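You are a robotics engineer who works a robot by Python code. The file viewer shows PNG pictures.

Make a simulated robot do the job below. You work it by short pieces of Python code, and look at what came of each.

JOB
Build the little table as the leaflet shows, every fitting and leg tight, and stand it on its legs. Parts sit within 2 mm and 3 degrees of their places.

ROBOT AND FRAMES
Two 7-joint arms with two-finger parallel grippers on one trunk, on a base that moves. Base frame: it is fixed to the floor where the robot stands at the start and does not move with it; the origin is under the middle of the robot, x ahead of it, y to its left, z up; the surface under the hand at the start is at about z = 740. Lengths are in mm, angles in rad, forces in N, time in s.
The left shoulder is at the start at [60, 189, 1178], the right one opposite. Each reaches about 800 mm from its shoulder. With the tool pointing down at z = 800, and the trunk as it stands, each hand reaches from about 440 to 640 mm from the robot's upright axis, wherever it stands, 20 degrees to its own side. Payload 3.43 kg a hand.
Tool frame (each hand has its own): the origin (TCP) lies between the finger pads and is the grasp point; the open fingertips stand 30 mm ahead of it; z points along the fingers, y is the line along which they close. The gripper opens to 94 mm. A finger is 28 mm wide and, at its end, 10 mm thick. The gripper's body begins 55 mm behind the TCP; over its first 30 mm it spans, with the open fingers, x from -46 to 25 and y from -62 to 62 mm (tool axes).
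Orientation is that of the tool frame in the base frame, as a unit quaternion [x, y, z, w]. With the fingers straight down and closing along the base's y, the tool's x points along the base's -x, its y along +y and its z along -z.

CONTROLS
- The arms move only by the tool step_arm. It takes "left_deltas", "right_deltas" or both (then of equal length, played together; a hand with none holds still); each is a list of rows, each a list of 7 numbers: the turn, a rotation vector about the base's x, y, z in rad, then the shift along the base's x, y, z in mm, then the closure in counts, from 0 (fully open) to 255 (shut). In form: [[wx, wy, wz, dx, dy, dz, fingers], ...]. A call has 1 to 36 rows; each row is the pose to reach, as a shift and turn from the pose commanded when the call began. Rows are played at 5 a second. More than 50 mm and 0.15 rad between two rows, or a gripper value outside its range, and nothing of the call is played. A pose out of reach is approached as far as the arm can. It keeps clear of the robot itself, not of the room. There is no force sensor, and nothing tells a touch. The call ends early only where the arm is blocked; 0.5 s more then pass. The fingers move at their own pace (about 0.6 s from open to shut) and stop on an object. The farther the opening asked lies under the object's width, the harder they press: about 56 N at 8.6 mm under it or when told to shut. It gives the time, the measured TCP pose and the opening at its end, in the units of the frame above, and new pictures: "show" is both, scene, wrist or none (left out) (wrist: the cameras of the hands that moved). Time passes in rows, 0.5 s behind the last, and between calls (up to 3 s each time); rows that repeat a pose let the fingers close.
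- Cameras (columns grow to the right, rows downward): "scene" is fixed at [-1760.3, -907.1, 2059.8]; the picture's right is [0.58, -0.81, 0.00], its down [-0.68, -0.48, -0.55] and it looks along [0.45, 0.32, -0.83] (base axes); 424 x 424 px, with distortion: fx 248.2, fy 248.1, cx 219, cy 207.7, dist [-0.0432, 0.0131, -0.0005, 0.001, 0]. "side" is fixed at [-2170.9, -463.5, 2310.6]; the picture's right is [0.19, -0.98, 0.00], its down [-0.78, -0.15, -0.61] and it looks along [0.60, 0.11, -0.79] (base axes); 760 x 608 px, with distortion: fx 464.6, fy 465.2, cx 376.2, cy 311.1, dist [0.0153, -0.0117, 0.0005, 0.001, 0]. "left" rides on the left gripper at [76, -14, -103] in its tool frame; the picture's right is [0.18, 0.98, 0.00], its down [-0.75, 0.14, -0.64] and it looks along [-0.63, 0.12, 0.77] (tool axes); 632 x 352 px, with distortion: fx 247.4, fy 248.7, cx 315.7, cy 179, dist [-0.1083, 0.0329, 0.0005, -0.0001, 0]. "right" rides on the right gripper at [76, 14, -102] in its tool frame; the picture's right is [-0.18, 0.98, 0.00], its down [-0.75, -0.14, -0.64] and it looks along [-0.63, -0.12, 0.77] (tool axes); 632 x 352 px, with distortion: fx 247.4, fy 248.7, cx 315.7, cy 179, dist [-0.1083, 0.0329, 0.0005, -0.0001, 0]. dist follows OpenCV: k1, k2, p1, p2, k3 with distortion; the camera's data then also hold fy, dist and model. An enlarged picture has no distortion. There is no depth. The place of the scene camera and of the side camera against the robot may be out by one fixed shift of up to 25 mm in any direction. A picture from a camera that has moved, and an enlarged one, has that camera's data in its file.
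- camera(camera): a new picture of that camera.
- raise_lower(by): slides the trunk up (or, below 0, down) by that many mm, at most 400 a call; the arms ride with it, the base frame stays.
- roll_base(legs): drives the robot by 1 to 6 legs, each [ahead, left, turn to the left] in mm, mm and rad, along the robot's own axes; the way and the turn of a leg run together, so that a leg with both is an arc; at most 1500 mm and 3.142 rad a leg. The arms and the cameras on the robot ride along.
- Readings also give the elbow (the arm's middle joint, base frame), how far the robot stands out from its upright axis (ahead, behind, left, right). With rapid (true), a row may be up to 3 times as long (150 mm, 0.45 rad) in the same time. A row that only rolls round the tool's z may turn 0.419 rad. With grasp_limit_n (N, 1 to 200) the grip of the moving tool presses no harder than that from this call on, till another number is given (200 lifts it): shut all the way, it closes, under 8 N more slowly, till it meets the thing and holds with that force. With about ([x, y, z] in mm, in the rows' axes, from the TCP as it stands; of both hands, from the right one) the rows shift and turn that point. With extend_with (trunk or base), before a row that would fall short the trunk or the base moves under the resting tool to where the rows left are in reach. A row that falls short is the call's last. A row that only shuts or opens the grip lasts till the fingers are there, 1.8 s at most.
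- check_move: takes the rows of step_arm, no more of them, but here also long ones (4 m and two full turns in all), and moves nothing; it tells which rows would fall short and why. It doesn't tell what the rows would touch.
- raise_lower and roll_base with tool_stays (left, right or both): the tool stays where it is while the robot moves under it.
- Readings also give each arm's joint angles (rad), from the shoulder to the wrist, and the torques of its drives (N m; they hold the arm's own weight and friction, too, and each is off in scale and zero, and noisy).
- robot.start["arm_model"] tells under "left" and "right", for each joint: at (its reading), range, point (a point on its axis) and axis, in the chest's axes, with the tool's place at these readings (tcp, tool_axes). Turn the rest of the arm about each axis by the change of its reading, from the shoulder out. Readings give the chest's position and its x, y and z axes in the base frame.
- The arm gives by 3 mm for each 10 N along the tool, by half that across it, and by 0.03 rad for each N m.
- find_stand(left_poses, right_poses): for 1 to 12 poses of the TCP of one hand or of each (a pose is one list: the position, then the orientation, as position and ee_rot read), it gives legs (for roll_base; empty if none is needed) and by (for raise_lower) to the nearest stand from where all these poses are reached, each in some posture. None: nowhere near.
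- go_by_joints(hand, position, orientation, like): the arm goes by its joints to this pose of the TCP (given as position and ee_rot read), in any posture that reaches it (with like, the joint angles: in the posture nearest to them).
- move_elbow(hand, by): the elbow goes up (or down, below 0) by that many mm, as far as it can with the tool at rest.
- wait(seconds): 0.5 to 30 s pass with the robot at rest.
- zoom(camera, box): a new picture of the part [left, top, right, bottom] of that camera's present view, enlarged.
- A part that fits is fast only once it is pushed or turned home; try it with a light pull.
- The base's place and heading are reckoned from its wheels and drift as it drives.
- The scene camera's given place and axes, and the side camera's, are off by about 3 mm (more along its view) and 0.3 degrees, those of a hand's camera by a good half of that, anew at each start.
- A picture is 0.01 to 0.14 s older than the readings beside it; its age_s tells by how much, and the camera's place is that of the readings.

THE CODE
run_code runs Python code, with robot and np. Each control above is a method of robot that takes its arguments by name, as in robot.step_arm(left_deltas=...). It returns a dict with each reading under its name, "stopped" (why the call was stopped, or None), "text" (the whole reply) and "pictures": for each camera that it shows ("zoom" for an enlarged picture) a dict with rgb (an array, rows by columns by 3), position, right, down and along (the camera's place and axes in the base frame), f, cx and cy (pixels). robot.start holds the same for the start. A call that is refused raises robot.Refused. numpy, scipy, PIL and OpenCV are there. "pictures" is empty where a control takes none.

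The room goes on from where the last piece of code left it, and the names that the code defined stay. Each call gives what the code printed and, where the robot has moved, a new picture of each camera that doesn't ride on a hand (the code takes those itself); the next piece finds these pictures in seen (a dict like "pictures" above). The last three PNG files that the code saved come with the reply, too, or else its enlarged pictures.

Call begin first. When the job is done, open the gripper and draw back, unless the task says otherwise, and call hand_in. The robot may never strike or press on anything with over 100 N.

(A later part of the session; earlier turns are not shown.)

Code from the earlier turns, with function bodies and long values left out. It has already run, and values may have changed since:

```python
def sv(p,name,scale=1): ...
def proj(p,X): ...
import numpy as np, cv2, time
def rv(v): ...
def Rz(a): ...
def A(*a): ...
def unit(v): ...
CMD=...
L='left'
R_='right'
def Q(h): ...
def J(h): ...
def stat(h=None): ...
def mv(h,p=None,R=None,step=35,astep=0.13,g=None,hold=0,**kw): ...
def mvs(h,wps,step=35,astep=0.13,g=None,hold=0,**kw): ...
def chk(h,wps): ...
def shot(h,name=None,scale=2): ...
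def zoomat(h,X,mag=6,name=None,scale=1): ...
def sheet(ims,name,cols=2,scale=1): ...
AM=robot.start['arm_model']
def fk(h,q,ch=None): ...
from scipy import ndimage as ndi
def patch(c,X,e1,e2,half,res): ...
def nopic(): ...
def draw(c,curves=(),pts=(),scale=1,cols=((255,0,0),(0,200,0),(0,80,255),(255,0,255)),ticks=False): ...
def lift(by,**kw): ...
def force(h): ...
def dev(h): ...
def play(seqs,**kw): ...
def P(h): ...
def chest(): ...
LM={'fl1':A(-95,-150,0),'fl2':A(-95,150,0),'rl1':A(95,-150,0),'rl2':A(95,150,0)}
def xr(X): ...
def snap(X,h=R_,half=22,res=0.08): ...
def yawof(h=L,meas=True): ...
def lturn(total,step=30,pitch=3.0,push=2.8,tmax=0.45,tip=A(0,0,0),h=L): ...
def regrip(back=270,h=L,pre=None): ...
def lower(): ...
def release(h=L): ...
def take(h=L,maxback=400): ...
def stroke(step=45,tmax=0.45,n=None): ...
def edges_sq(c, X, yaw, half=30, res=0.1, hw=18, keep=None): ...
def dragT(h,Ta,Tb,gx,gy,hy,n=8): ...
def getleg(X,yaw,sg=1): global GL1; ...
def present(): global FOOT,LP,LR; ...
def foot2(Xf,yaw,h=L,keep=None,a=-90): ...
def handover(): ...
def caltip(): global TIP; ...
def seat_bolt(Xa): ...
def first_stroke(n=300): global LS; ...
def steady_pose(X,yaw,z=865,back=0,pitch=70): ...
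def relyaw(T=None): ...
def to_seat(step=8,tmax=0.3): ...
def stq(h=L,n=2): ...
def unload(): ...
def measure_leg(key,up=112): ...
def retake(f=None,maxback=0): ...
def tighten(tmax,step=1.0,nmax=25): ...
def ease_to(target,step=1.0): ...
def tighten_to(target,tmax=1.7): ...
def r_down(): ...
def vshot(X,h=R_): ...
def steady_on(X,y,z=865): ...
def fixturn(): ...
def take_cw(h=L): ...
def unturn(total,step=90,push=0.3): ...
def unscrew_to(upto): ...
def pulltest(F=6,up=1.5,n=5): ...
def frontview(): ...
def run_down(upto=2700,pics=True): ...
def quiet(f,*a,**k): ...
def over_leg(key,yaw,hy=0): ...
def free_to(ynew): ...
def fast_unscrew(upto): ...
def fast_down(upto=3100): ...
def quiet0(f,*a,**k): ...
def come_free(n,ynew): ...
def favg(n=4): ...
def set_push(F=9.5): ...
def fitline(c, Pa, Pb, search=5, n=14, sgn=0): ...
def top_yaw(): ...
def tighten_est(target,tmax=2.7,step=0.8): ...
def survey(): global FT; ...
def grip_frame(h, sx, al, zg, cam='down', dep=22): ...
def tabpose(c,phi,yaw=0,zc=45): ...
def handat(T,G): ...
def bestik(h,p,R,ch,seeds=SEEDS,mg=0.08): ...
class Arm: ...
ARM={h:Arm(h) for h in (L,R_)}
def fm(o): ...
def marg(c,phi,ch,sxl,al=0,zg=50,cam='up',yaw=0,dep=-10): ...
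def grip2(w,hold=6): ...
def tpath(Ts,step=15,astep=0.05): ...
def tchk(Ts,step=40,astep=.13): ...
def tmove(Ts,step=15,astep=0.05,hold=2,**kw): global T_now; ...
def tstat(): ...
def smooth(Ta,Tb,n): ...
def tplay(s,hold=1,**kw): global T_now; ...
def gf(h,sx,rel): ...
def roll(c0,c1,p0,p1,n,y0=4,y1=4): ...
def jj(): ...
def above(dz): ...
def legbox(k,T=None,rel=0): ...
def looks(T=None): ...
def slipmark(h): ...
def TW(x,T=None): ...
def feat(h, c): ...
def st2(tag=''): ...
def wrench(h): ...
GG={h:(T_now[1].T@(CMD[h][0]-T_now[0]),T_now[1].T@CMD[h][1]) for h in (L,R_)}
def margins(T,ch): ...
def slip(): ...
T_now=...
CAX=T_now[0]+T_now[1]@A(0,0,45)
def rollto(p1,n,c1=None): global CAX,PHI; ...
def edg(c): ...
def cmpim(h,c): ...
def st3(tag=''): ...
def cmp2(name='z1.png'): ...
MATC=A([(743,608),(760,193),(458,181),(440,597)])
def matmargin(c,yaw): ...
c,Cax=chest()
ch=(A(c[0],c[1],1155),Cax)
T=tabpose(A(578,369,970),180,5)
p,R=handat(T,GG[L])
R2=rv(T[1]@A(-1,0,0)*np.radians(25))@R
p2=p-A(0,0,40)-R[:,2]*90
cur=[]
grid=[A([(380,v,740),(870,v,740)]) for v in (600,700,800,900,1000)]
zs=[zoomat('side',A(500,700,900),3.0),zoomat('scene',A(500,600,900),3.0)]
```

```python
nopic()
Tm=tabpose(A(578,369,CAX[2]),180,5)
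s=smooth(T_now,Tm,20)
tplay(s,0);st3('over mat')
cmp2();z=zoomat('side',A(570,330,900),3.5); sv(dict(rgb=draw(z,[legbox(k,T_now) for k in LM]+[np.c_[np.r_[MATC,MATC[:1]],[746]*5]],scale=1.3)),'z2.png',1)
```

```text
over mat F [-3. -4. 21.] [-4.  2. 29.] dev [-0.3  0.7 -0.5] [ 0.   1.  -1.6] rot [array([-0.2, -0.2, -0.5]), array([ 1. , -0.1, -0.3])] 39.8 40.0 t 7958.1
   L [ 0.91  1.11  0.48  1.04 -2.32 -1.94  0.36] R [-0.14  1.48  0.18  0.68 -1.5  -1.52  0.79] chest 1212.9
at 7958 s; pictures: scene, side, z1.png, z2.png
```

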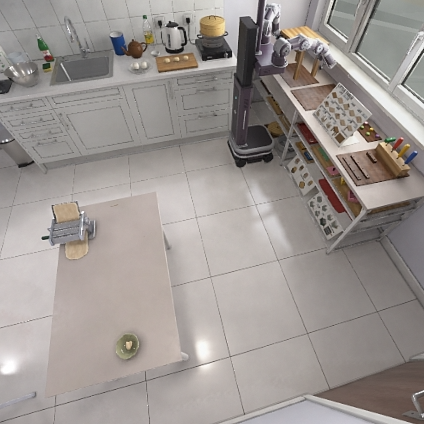

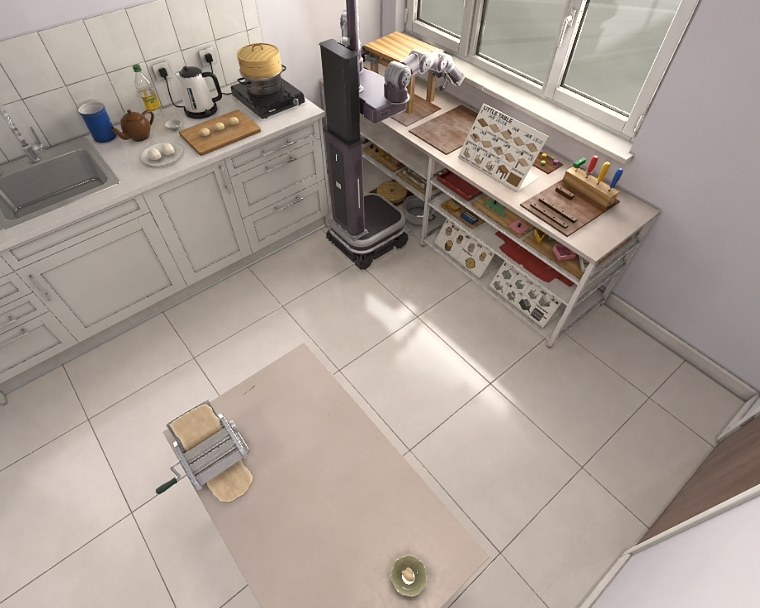

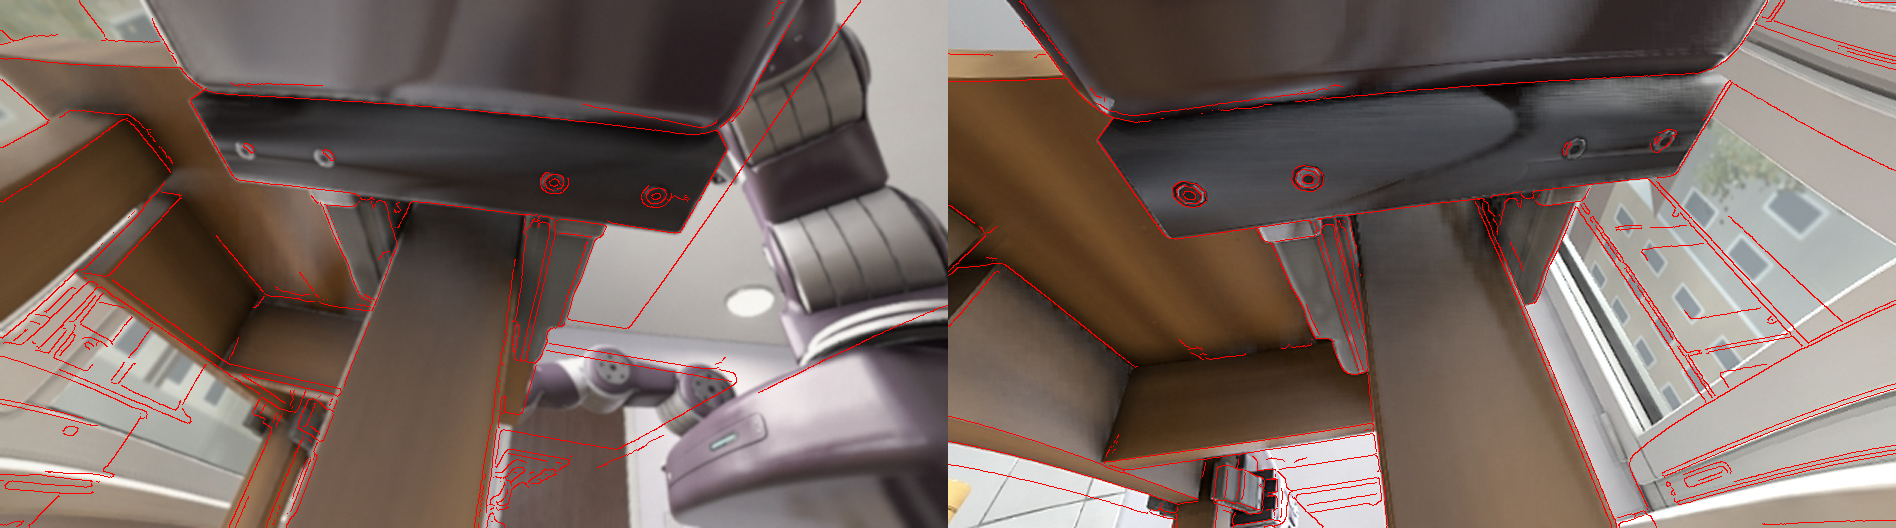

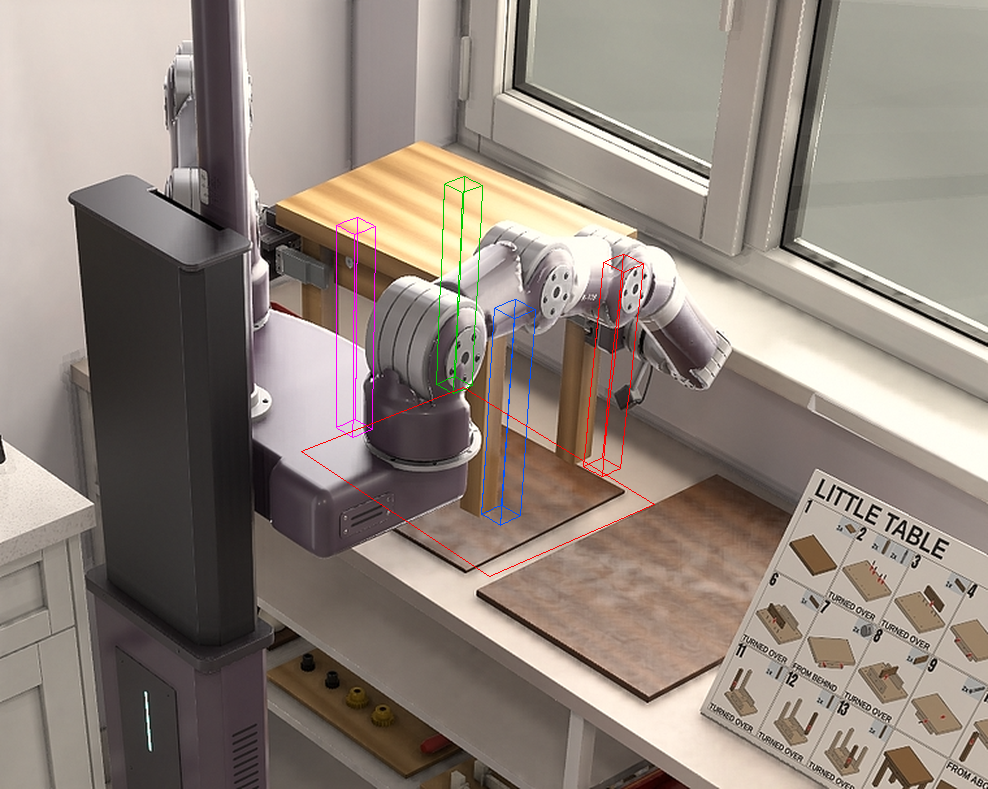

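```python
nopic()
print(np.array(fk(R_,J(R_))[2]).round(0))
lift(-45);T_now=(T_now[0]+A(0,0,-45),T_now[1]);st3('trunk')
F0={h:force(h)[2] for h in (L,R_)}
for i in range(14):
    tplay([(T_now[0]+A(0,0,-2 if i<5 else -1.5),T_now[1])],1)
    f={h:force(h)[2] for h in (L,R_)}
    print(i,'feet z %.1f'%(T_now[0][2]-269),'F',force(L).round(0),force(R_).round(0),'dev',dev(L).round(1),dev(R_).round(1))
    if sum(F0.values())-sum(f.values())>30: break
st3('down')
z=zoomat('side',A(570,300,820),5); sv(z,'z2.png',1.3)
```

```text
[[ 170.  -38. 1114.]
 [ 170.  -37. 1214.]
 [ 327.  -15. 1227.]
 [ 481.    6. 1178.]
 [ 566.   18. 1142.]
 [ 696.   36. 1013.]
 [ 692.  106. 1014.]]
trunk F [ 1. -2. 19.] [-2.  4. 27.] dev [-2.   0.3  0.8] [-1.1  1.5 -0.2] rot [array([-0.4, -0.2, -0.4]), array([ 0.8, -0.1,  0.1])] 39.8 40.0 t 7959.3
   L [ 0.92  1.11  0.5   1.01 -2.32 -1.94  0.36] R [-0.14  1.51  0.14  0.7  -1.5  -1.52  0.78] chest 1173.5
0 feet z 760.3 F [-1. -2. 20.] [-5.  2. 28.] dev [-0.1  0.7  0.2] [-0.7  0.9 -1.4]
1 feet z 758.3 F [-3. -5. 22.] [-4.  1. 28.] dev [ 0.3 -0.7  1. ] [-0.4  0.8 -1.3]
2 feet z 756.3 F [-2. -4. 21.] [-3.  3. 28.] dev [-0.8  0.9 -1. ] [ 0.3  1.  -1.3]
3 feet z 754.3 F [-2. -6. 22.] [-4.  4. 28.] dev [-1.   1.3 -0.4] [-0.2  1.6 -1.3]
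4 feet z 752.3 F [-1. -3. 20.] [-4.  3. 28.] dev [-0.4 -0.4  0.5] [ 0.5  0.1 -0.3]
5 feet z 750.8 F [-3. -5. 21.] [-2.  2. 27.] dev [ 0.5 -0.5  0.7] [ 0.6 -0.2 -1.3]
6 feet z 749.3 F [-4. -5. 19.] [-2.  4. 26.] dev [-1.3 -0.4  1.8] [ 0.1  0.7 -1. ]
7 feet z 747.8 F [-1. -2.  4.] [-3.  3. 27.] dev [-1.1 -0.6  3.3] [-0.5 -0.2 -0.2]
8 feet z 746.3 F [-1. -2. -3.] [-6.  2. 28.] dev [-1.1 -0.9  4.7] [-0.4 -0.5  0.8]
9 feet z 744.8 F [-6. -2. -7.] [-5.  4. 23.] dev [ 0.  -2.   5.2] [-0.7 -0.7  1.8]
10 feet z 743.3 F [ -4.   1. -19.] [-4.  3. 16.] dev [-0.  -1.9  6.7] [-0.9 -0.9  3.3]
down F [ -4.   1. -19.] [-4.  3. 16.] dev [-0.  -1.9  6.7] [-0.9 -0.9  3.3] rot [array([-0.3,  0. , -0.4]), array([1.2, 0.1, 0.2])] 39.8 40.0 t 7966.2
   L [ 0.91  1.17  0.48  0.97 -2.32 -1.94  0.36] R [-0.14  1.6   0.1   0.62 -1.5  -1.52  0.81] chest 1174.2
at 7966 s; pictures: scene, side, z2.png
```

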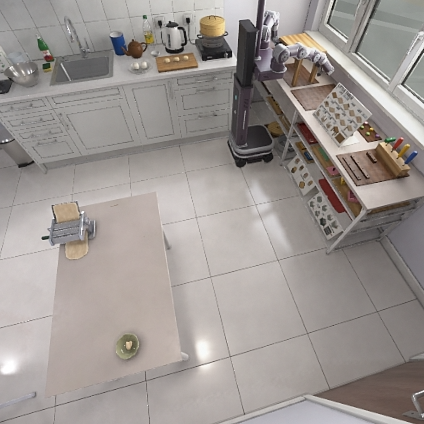

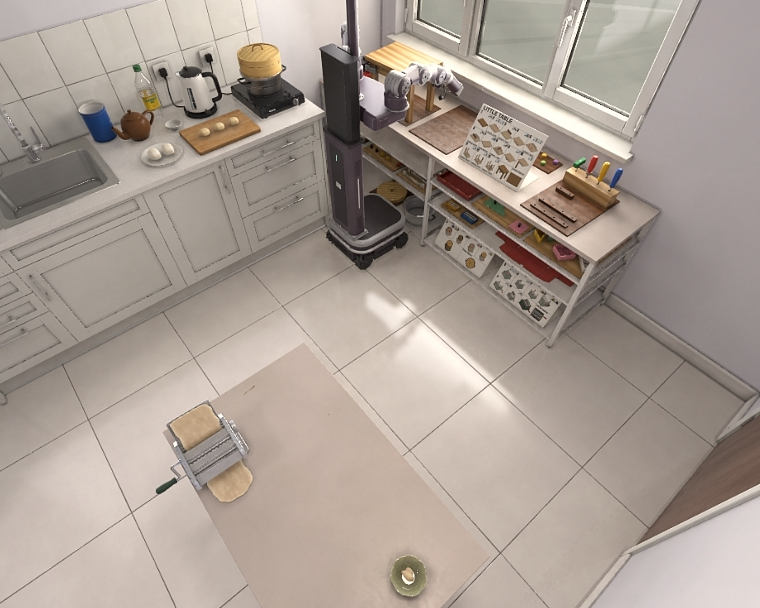

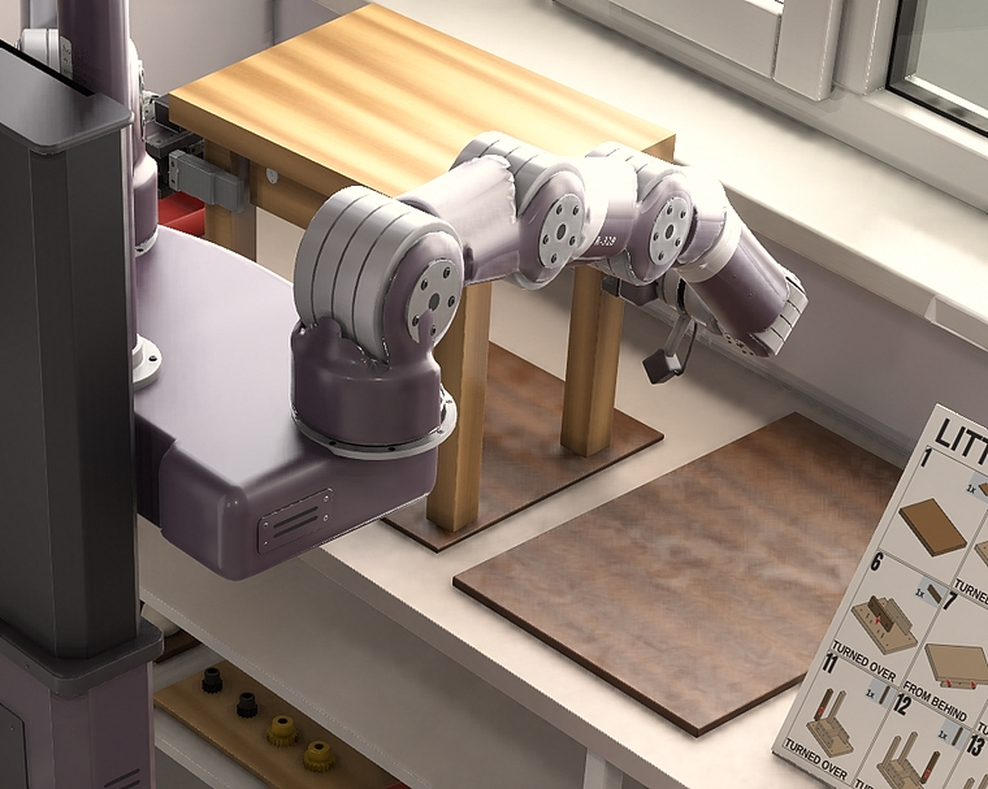

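```python
nopic()
play({L:[(CMD[L][0]+A(0,-1,3.5),CMD[L][1],255.)]*3,R_:[(CMD[R_][0]+A(0,0,-1.5),CMD[R_][1],255.)]*3});st3('even')
PB={h:(P(h),Q(h)) for h in (L,R_)}
cb={h:shot(h) for h in (L,R_)}
print(grip2(78,6));st3('open')
print({h:(P(h)-PB[h][0]).round(1) for h in PB})
TU=(A(T_now[0][0],T_now[0][1],746+269),T_now[1])
looks(TU)
z=zoomat('side',A(570,300,820),5); sv(z,'z2.png',1.3)
```

```text
even F [-5. -5. -3.] [-2.  4. 11.] dev [-0.  -0.9  3.2] [-0.9 -0.8  4.8] rot [array([-0.2, -0. , -0.5]), array([ 1.2,  0.1, -0.2])] 39.8 40.0 t 7966.9
   L [ 0.91  1.17  0.49  0.98 -2.32 -1.94  0.36] R [-0.14  1.6   0.1   0.62 -1.5  -1.52  0.81] chest 1173.1
(77.9, 77.8)
open F [-4. -3.  1.] [-3.  1. 12.] dev [-0.4 -0.4 -1.4] [-0.8  0.6 -1. ] rot [array([ 0.3, -0. ,  0.1]), array([-0.1, -0.2, -0. ])] 77.9 77.8 t 7969.2
   L [ 0.91  1.17  0.49  0.97 -2.31 -1.93  0.36] R [-0.14  1.62  0.09  0.61 -1.51 -1.51  0.82] chest 1174.4
{'left': array([-0.3,  0.5, -4.6]), 'right': array([ 0. ,  1.4, -5.8])}
at 7969 s; pictures: scene, side, z1.png, z2.png
```

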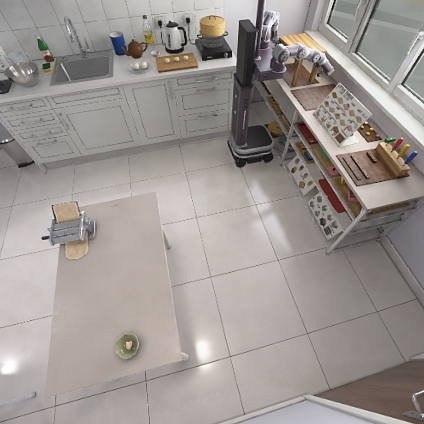

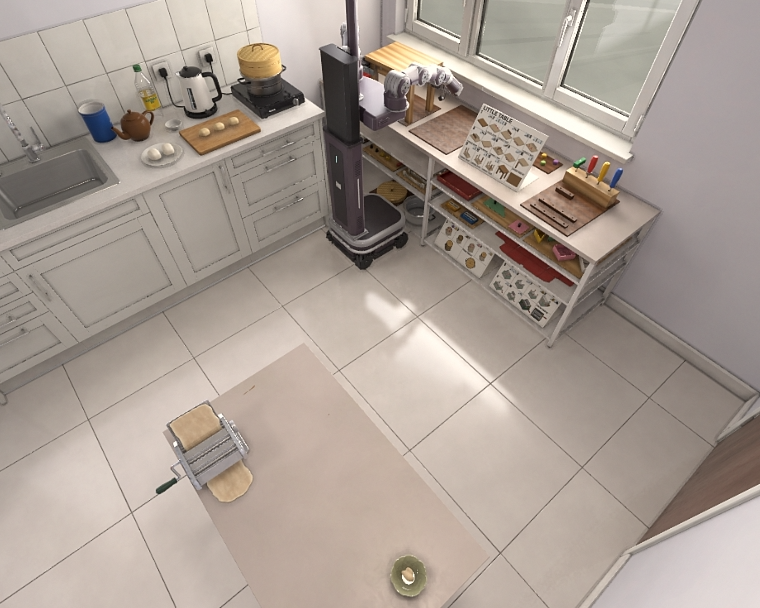

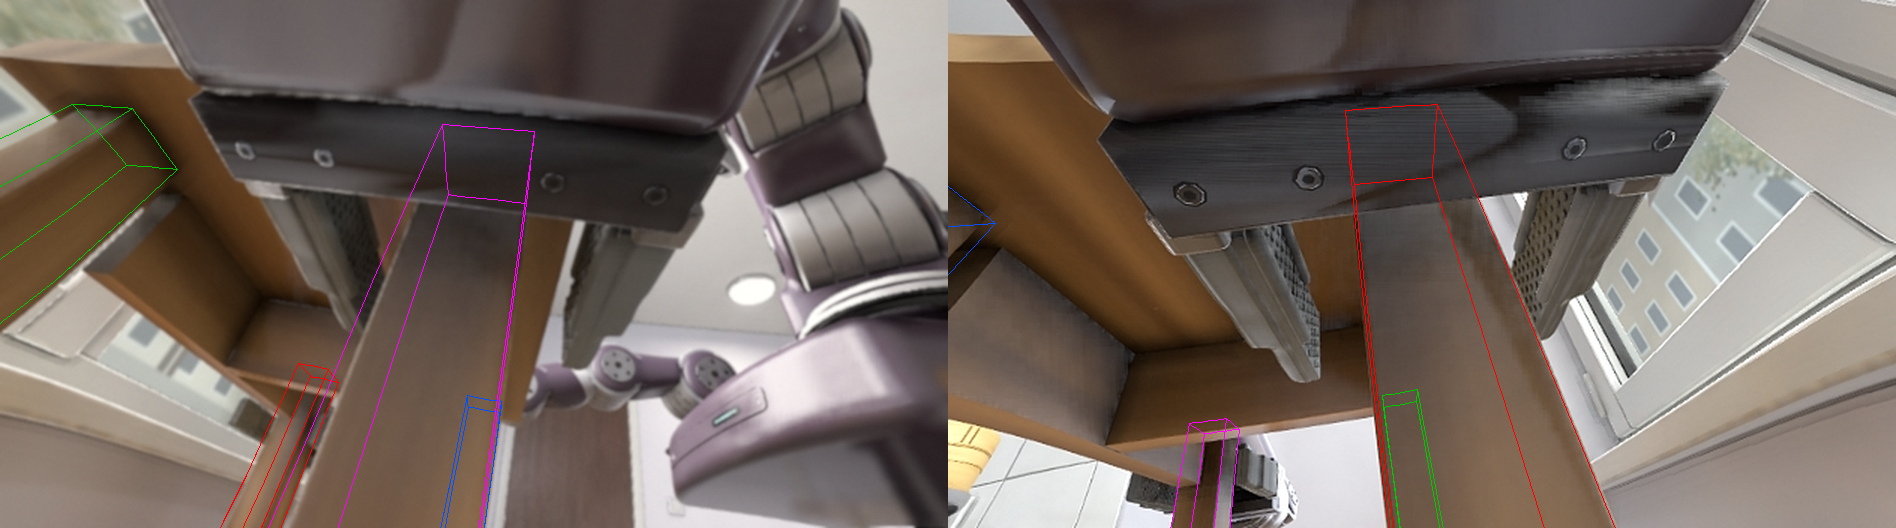

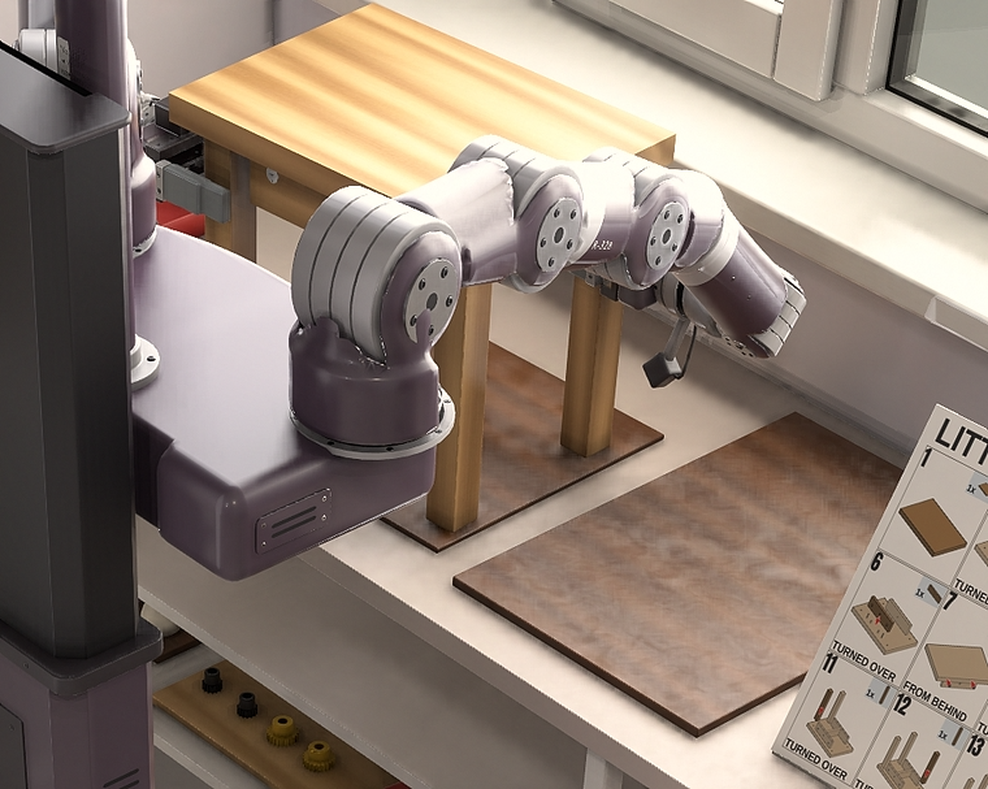

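```python
nopic()
p,R=CMD[R_];mv(R_,p-R[:,2]*95-A(0,0,5),R,step=12,hold=1);stat(R_)
p,R=CMD[L];ax=TU[1]@A(-1,0,0)
def lw(dn,pit,out): return (p-A(0,0,dn)-R[:,2]*out,rv(ax*np.radians(pit))@R)
wps=[lw(25,0,2),lw(45,10,15),lw(45,25,55),lw(45,28,105)]
print(chk(L,wps)[:300])
mvs(L,wps,step=10,astep=0.05,hold=1);stat(L)
looks(TU)
z=zoomat('side',A(570,350,860),4); sv(z,'z2.png',1.3)
```

```text
right p [692.69 142.58 943.8 ] err [ 2.36 -0.24 -2.4 ] rerr [-0.03 -0.08  0.06] w 77.8 q [ 0.04  1.67  0.06  0.56 -1.63 -1.64  0.84]
every row is in reach
left p [458.76 604.6  920.5 ] err [-1.69  1.01  0.3 ] rerr [-0.06  0.13 -0.37] w 77.9 q [ 1.02  1.26  0.34  0.75 -2.57 -1.74  0.45]
at 7975 s; pictures: scene, side, z1.png, z2.png
```

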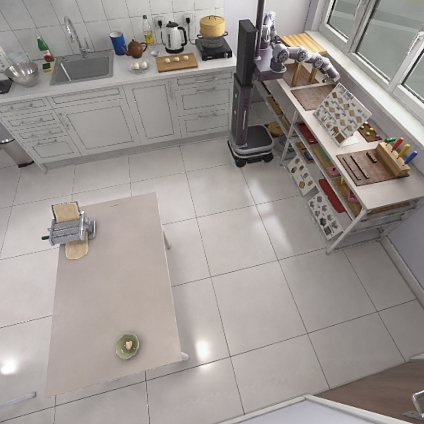

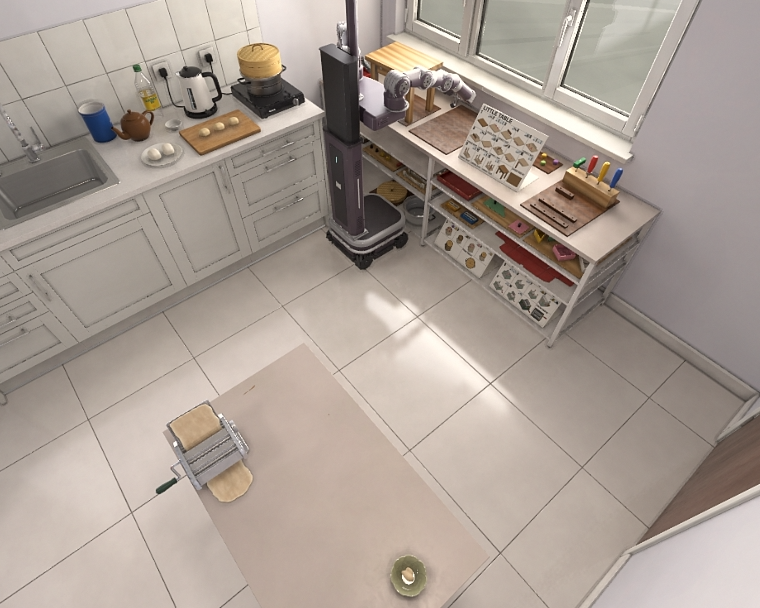

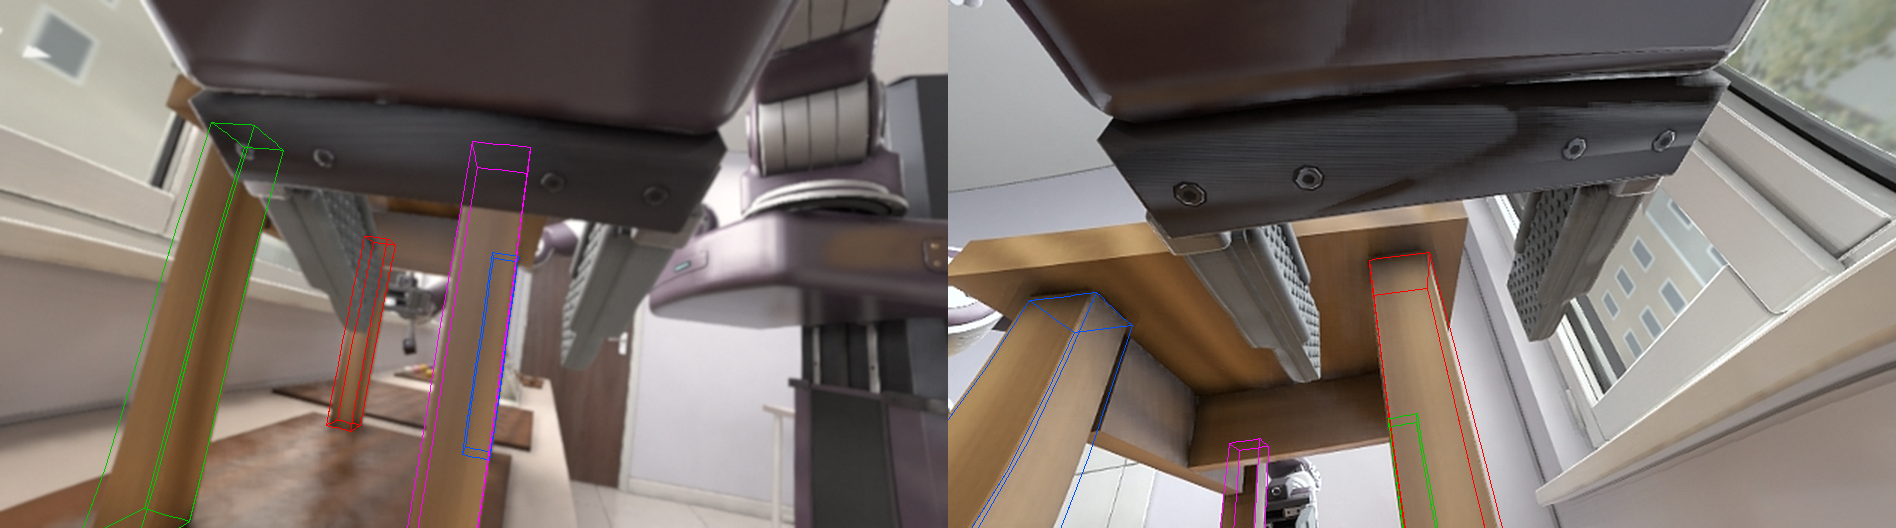

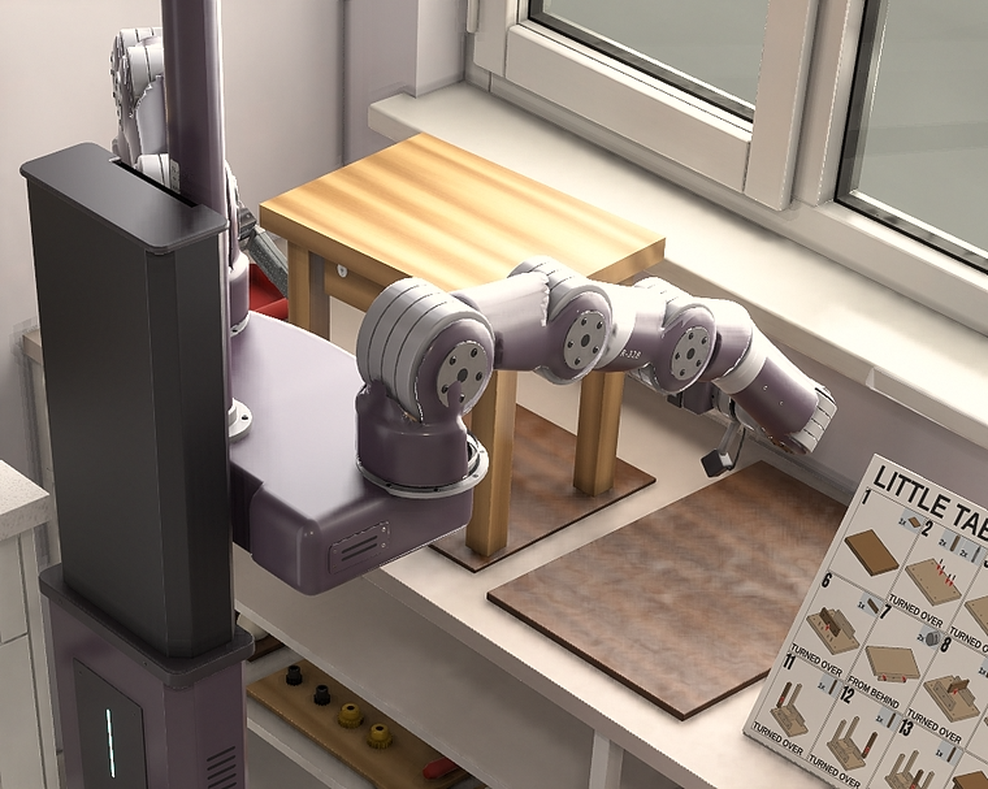

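```python
nopic()
def under(h,k,mag=4,half=42,res=0.12):
    X=TU[0]+TU[1]@LM[k];z=zoomat(h,X+A(0,0,-4),mag)
    im,ok,s=patch(z,X,TU[1][:,0],TU[1][:,1],half,res)
    return z,im,s
UZ={}
ims=[]
for k in ('fl1','rl1'):
    z,im,s=under(R_,k,3.5);UZ[k]=(z,im,s)
    g=np.clip((im.astype(float)/im.max())**0.7*255,0,255).astype(np.uint8);ims.append(g)
sheet(ims,'z1.png',2)
sheet([UZ[k][0] for k in ('fl1','rl1')],'z2.png',2,1.5)
```

```text
at 7975 s; pictures: z1.png, z2.png
```

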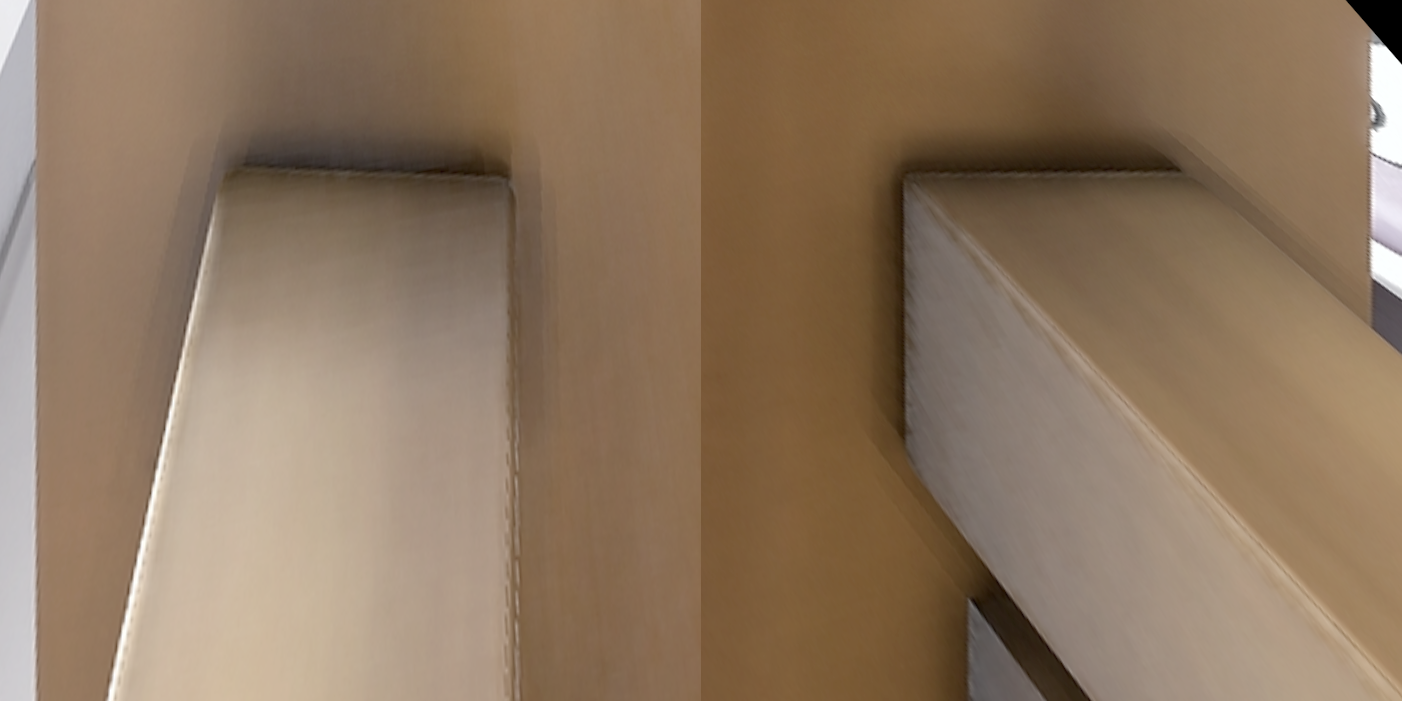

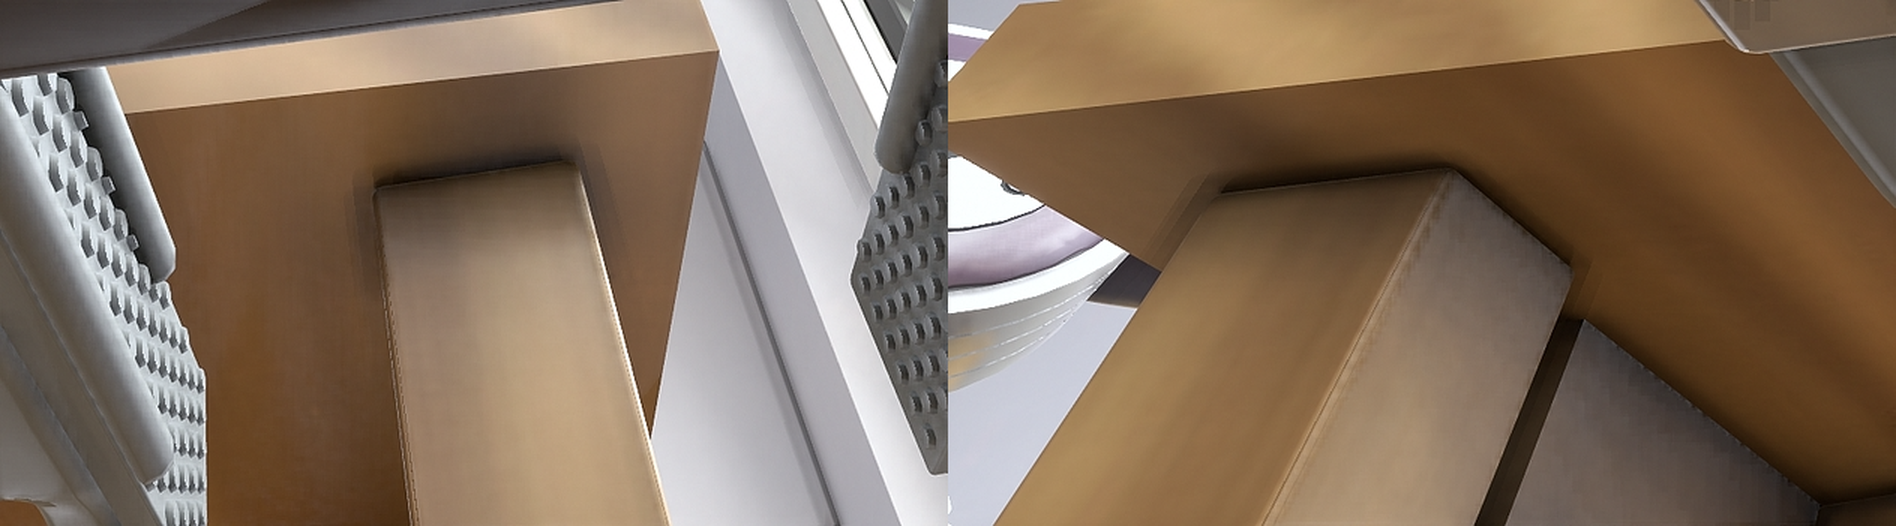

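```python
nopic()
def tline(c,a,b,search=2.5,n=12,sgn=0,T=None):
    # an edge in the top's underside, from a to b (table coordinates): its angle, offset
    T=T or TU;a=A(a);b=A(b);d=unit(b-a);e=A(-d[1],d[0]);s=np.arange(-search,search+.01,.04);g=np.log(c['rgb'].astype(np.float32)+10);pts=[]
    for t in np.linspace(0,1,n):
        x=a+(b-a)*t;xs=(x[None,None]+s[None,:,None]*e+np.linspace(-1.2,1.2,9)[:,None,None]*d).reshape(-1,2)
        p=proj(c,T[0]+np.c_[xs,np.zeros(len(xs))]@T[1].T).astype(np.float32).reshape(9,-1,2)
        if p.min()<1 or p[...,0].max()>g.shape[1]-2 or p[...,1].max()>g.shape[0]-2: continue
        pr=cv2.remap(g,p[...,0],p[...,1],cv2.INTER_CUBIC).mean((0,2));gr=np.gradient(ndi.gaussian_filter1d(pr,4));gr=np.abs(gr) if sgn==0 else sgn*gr
        pts.append((t*np.linalg.norm(b-a),s[gr.argmax()]))
    pts=np.array(pts);k=np.ones(len(pts),bool)
    for it in range(3):
        co=np.polyfit(pts[k,0],pts[k,1],1);r=pts[:,1]-np.polyval(co,pts[:,0]);k=np.abs(r)<max(0.12,2.5*np.median(np.abs(r)))
    return 'ang %.2f off %.2f sd %.2f n %d'%(np.degrees(np.arctan(co[0])),np.polyval(co,np.linalg.norm(b-a)/2),r[k].std(),k.sum())
z=UZ['fl1'][0]
print('fl1 face',tline(z,(-107,-171.5),(-84,-171.5)))
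print(' side edge',tline(z,(-132.5,-190),(-132.5,-120)))
im,ok,s=patch(z,TU[0]+TU[1]@A(-95,-170,0),TU[1][:,0],TU[1][:,1],50,0.15);sv(dict(rgb=im),'z1.png')
z=UZ['rl1'][0]
print('rl1 face',tline(z,(82,-171.5),(106,-171.5)),'| inner',tline(z,(77.5,-167),(77.5,-143)))
print(' side edge',tline(z,(133.5,-185),(133.5,-155)))
for k,x in (('fl1',-95),('rl1',95)): print(k,'end edge',tline(UZ[k][0],(x-28,-196),(x+22,-196),search=6))
```

```text
fl1 face ang 2.15 off -0.04 sd 0.03 n 12
 side edge ang -0.01 off 0.24 sd 0.02 n 11
rl1 face ang -0.38 off 0.13 sd 0.02 n 12 | inner ang -0.39 off 0.13 sd 0.01 n 12
 side edge ang -0.26 off 0.18 sd 0.03 n 11
fl1 end edge ang 0.02 off 1.72 sd 0.01 n 12
rl1 end edge ang -0.00 off 1.80 sd 0.00 n 12
at 7975 s; pictures: z1.png
```

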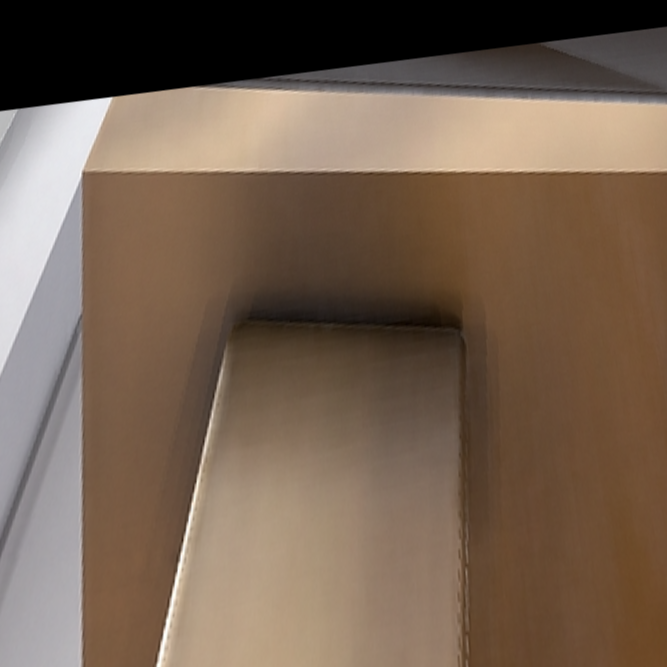

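```python
nopic()
wps=[lw(35,40,125),lw(25,70,135)]
print(wps[-1][0],chk(L,wps)[:300])
mvs(L,wps,step=12,astep=0.07,hold=1);stat(L)
c=shot(L);sv(dict(rgb=draw(c,[legbox(k,TU) for k in LM],scale=2)),'z1.png')
ZF={k:zoomat(L,TU[0]+TU[1]@(LM[k]+A(0,0,269)),4) for k in ('rl2','fl2')}
sheet([ZF[k] for k in ZF],'z2.png',2,1.5)
```

```text
[457.33 633.43 940.2 ] every row is in reach
left p [457.38 633.41 939.2 ] err [ 0.04 -0.02 -1.  ] rerr [-0.11 -0.09 -0.21] w 77.9 q [ 0.92  0.65  0.61  1.16 -2.84 -0.99  0.54]
at 7978 s; pictures: scene, side, z1.png, z2.png
```

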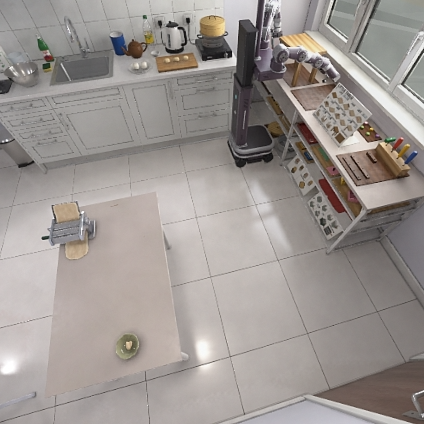

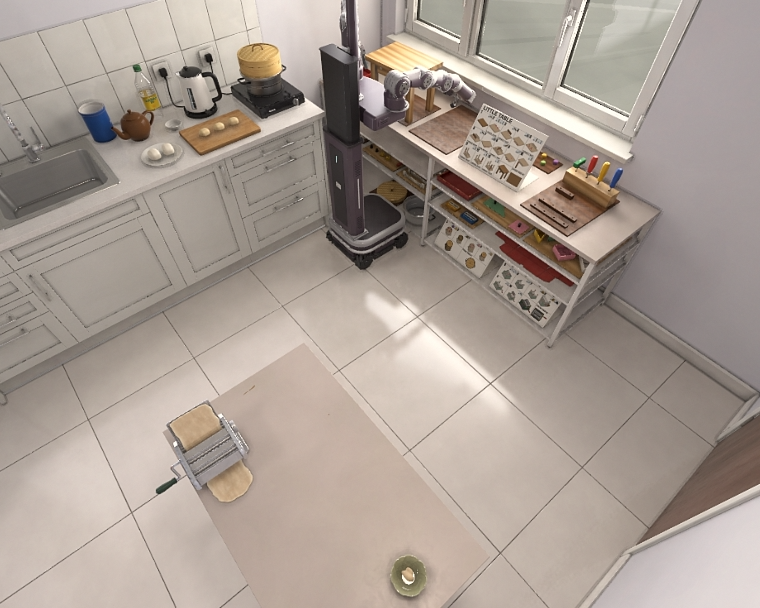

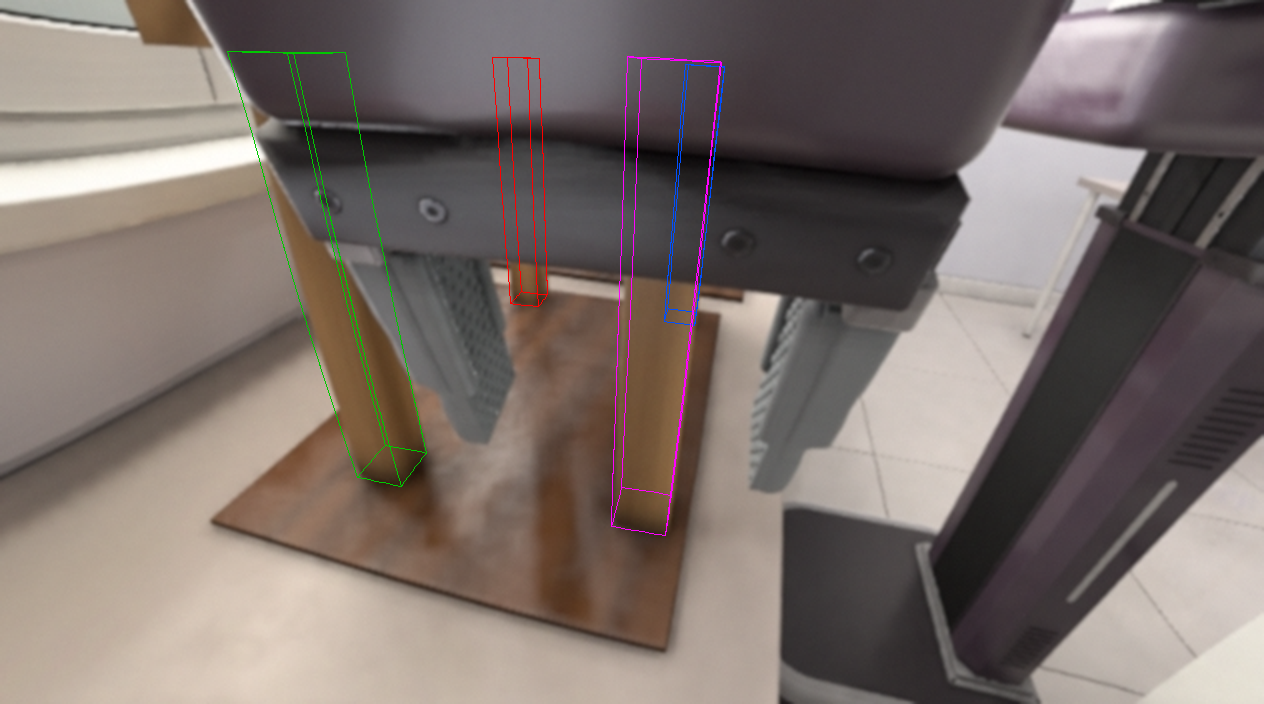

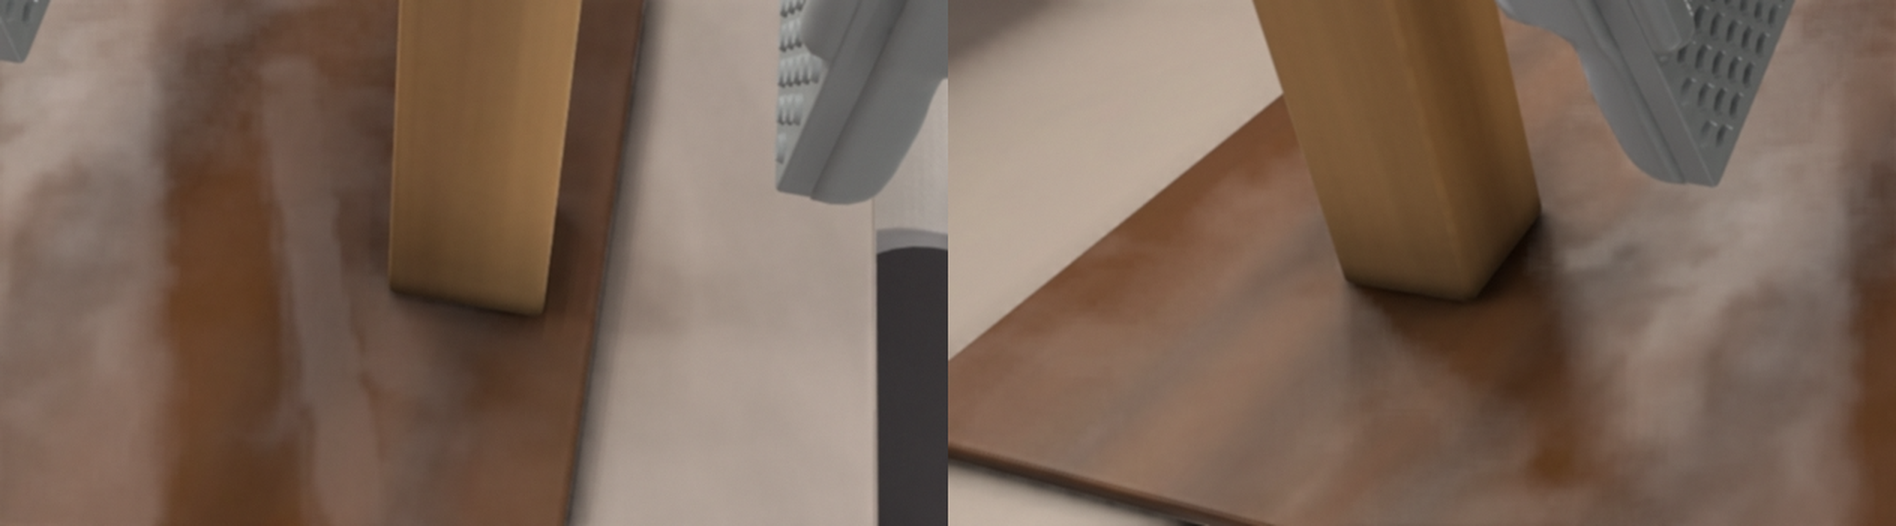

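```python
nopic()
TFt=(TU[0]+TU[1]@A(0,0,269),TU[1]);ims=[]
for k,x in (('rl2',95),('fl2',-95)):
    z=zoomat(L,TFt[0]+TFt[1]@(LM[k]+A(0,10,0)),6)
    print(k,tline(z,(x-11,168),(x+11,168),search=4,T=TFt))
    if k=='fl2': print('  inner',tline(z,(-77,139),(-77,161),search=4,T=TFt))
    im,ok,s=patch(z,TFt[0]+TFt[1]@LM[k],TU[1][:,0],TU[1][:,1],36,0.12);ims.append(np.clip((im/im.max())**0.7*255,0,255).astype(np.uint8))
sheet(ims,'z1.png',2)
```

```text
rl2 ang -3.41 off -2.55 sd 0.22 n 12
fl2 ang -0.85 off -2.77 sd 0.03 n 12
  inner ang -0.63 off 1.07 sd 0.01 n 12
at 7978 s; pictures: z1.png
```

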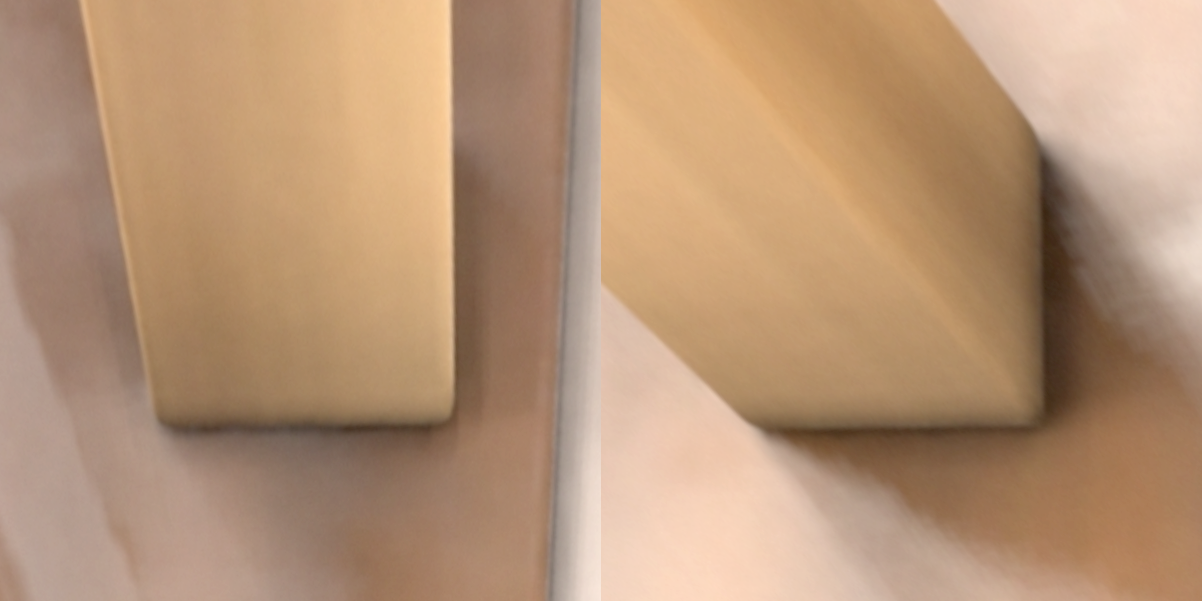

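```python
nopic()
for it in range(2):
    for k,x in (('rl2',95),('fl2',-95)):
        z=zoomat(L,TFt[0]+TFt[1]@(LM[k]+A(0,10,0)),6-it)
        print(k,tline(z,(x-11,165),(x+11,165),search=2.5,sgn=-1,T=TFt))
        if k=='rl2':
            im,ok,s=patch(z,TFt[0]+TFt[1]@A(95,165,0),TU[1][:,0],TU[1][:,1],24,0.06);im=np.clip((im/im.max())**0.7*255,0,255).astype(np.uint8)
            im[400,::6]=(255,0,0);sv(dict(rgb=im[250:550]),'z1.png',1.5)
```

```text
rl2 ang 0.77 off -0.19 sd 0.11 n 10
fl2 ang -0.97 off 0.21 sd 0.04 n 12
rl2 ang 3.32 off -0.44 sd 0.19 n 9
fl2 ang -0.72 off 0.20 sd 0.03 n 12
at 7978 s; pictures: z1.png
```

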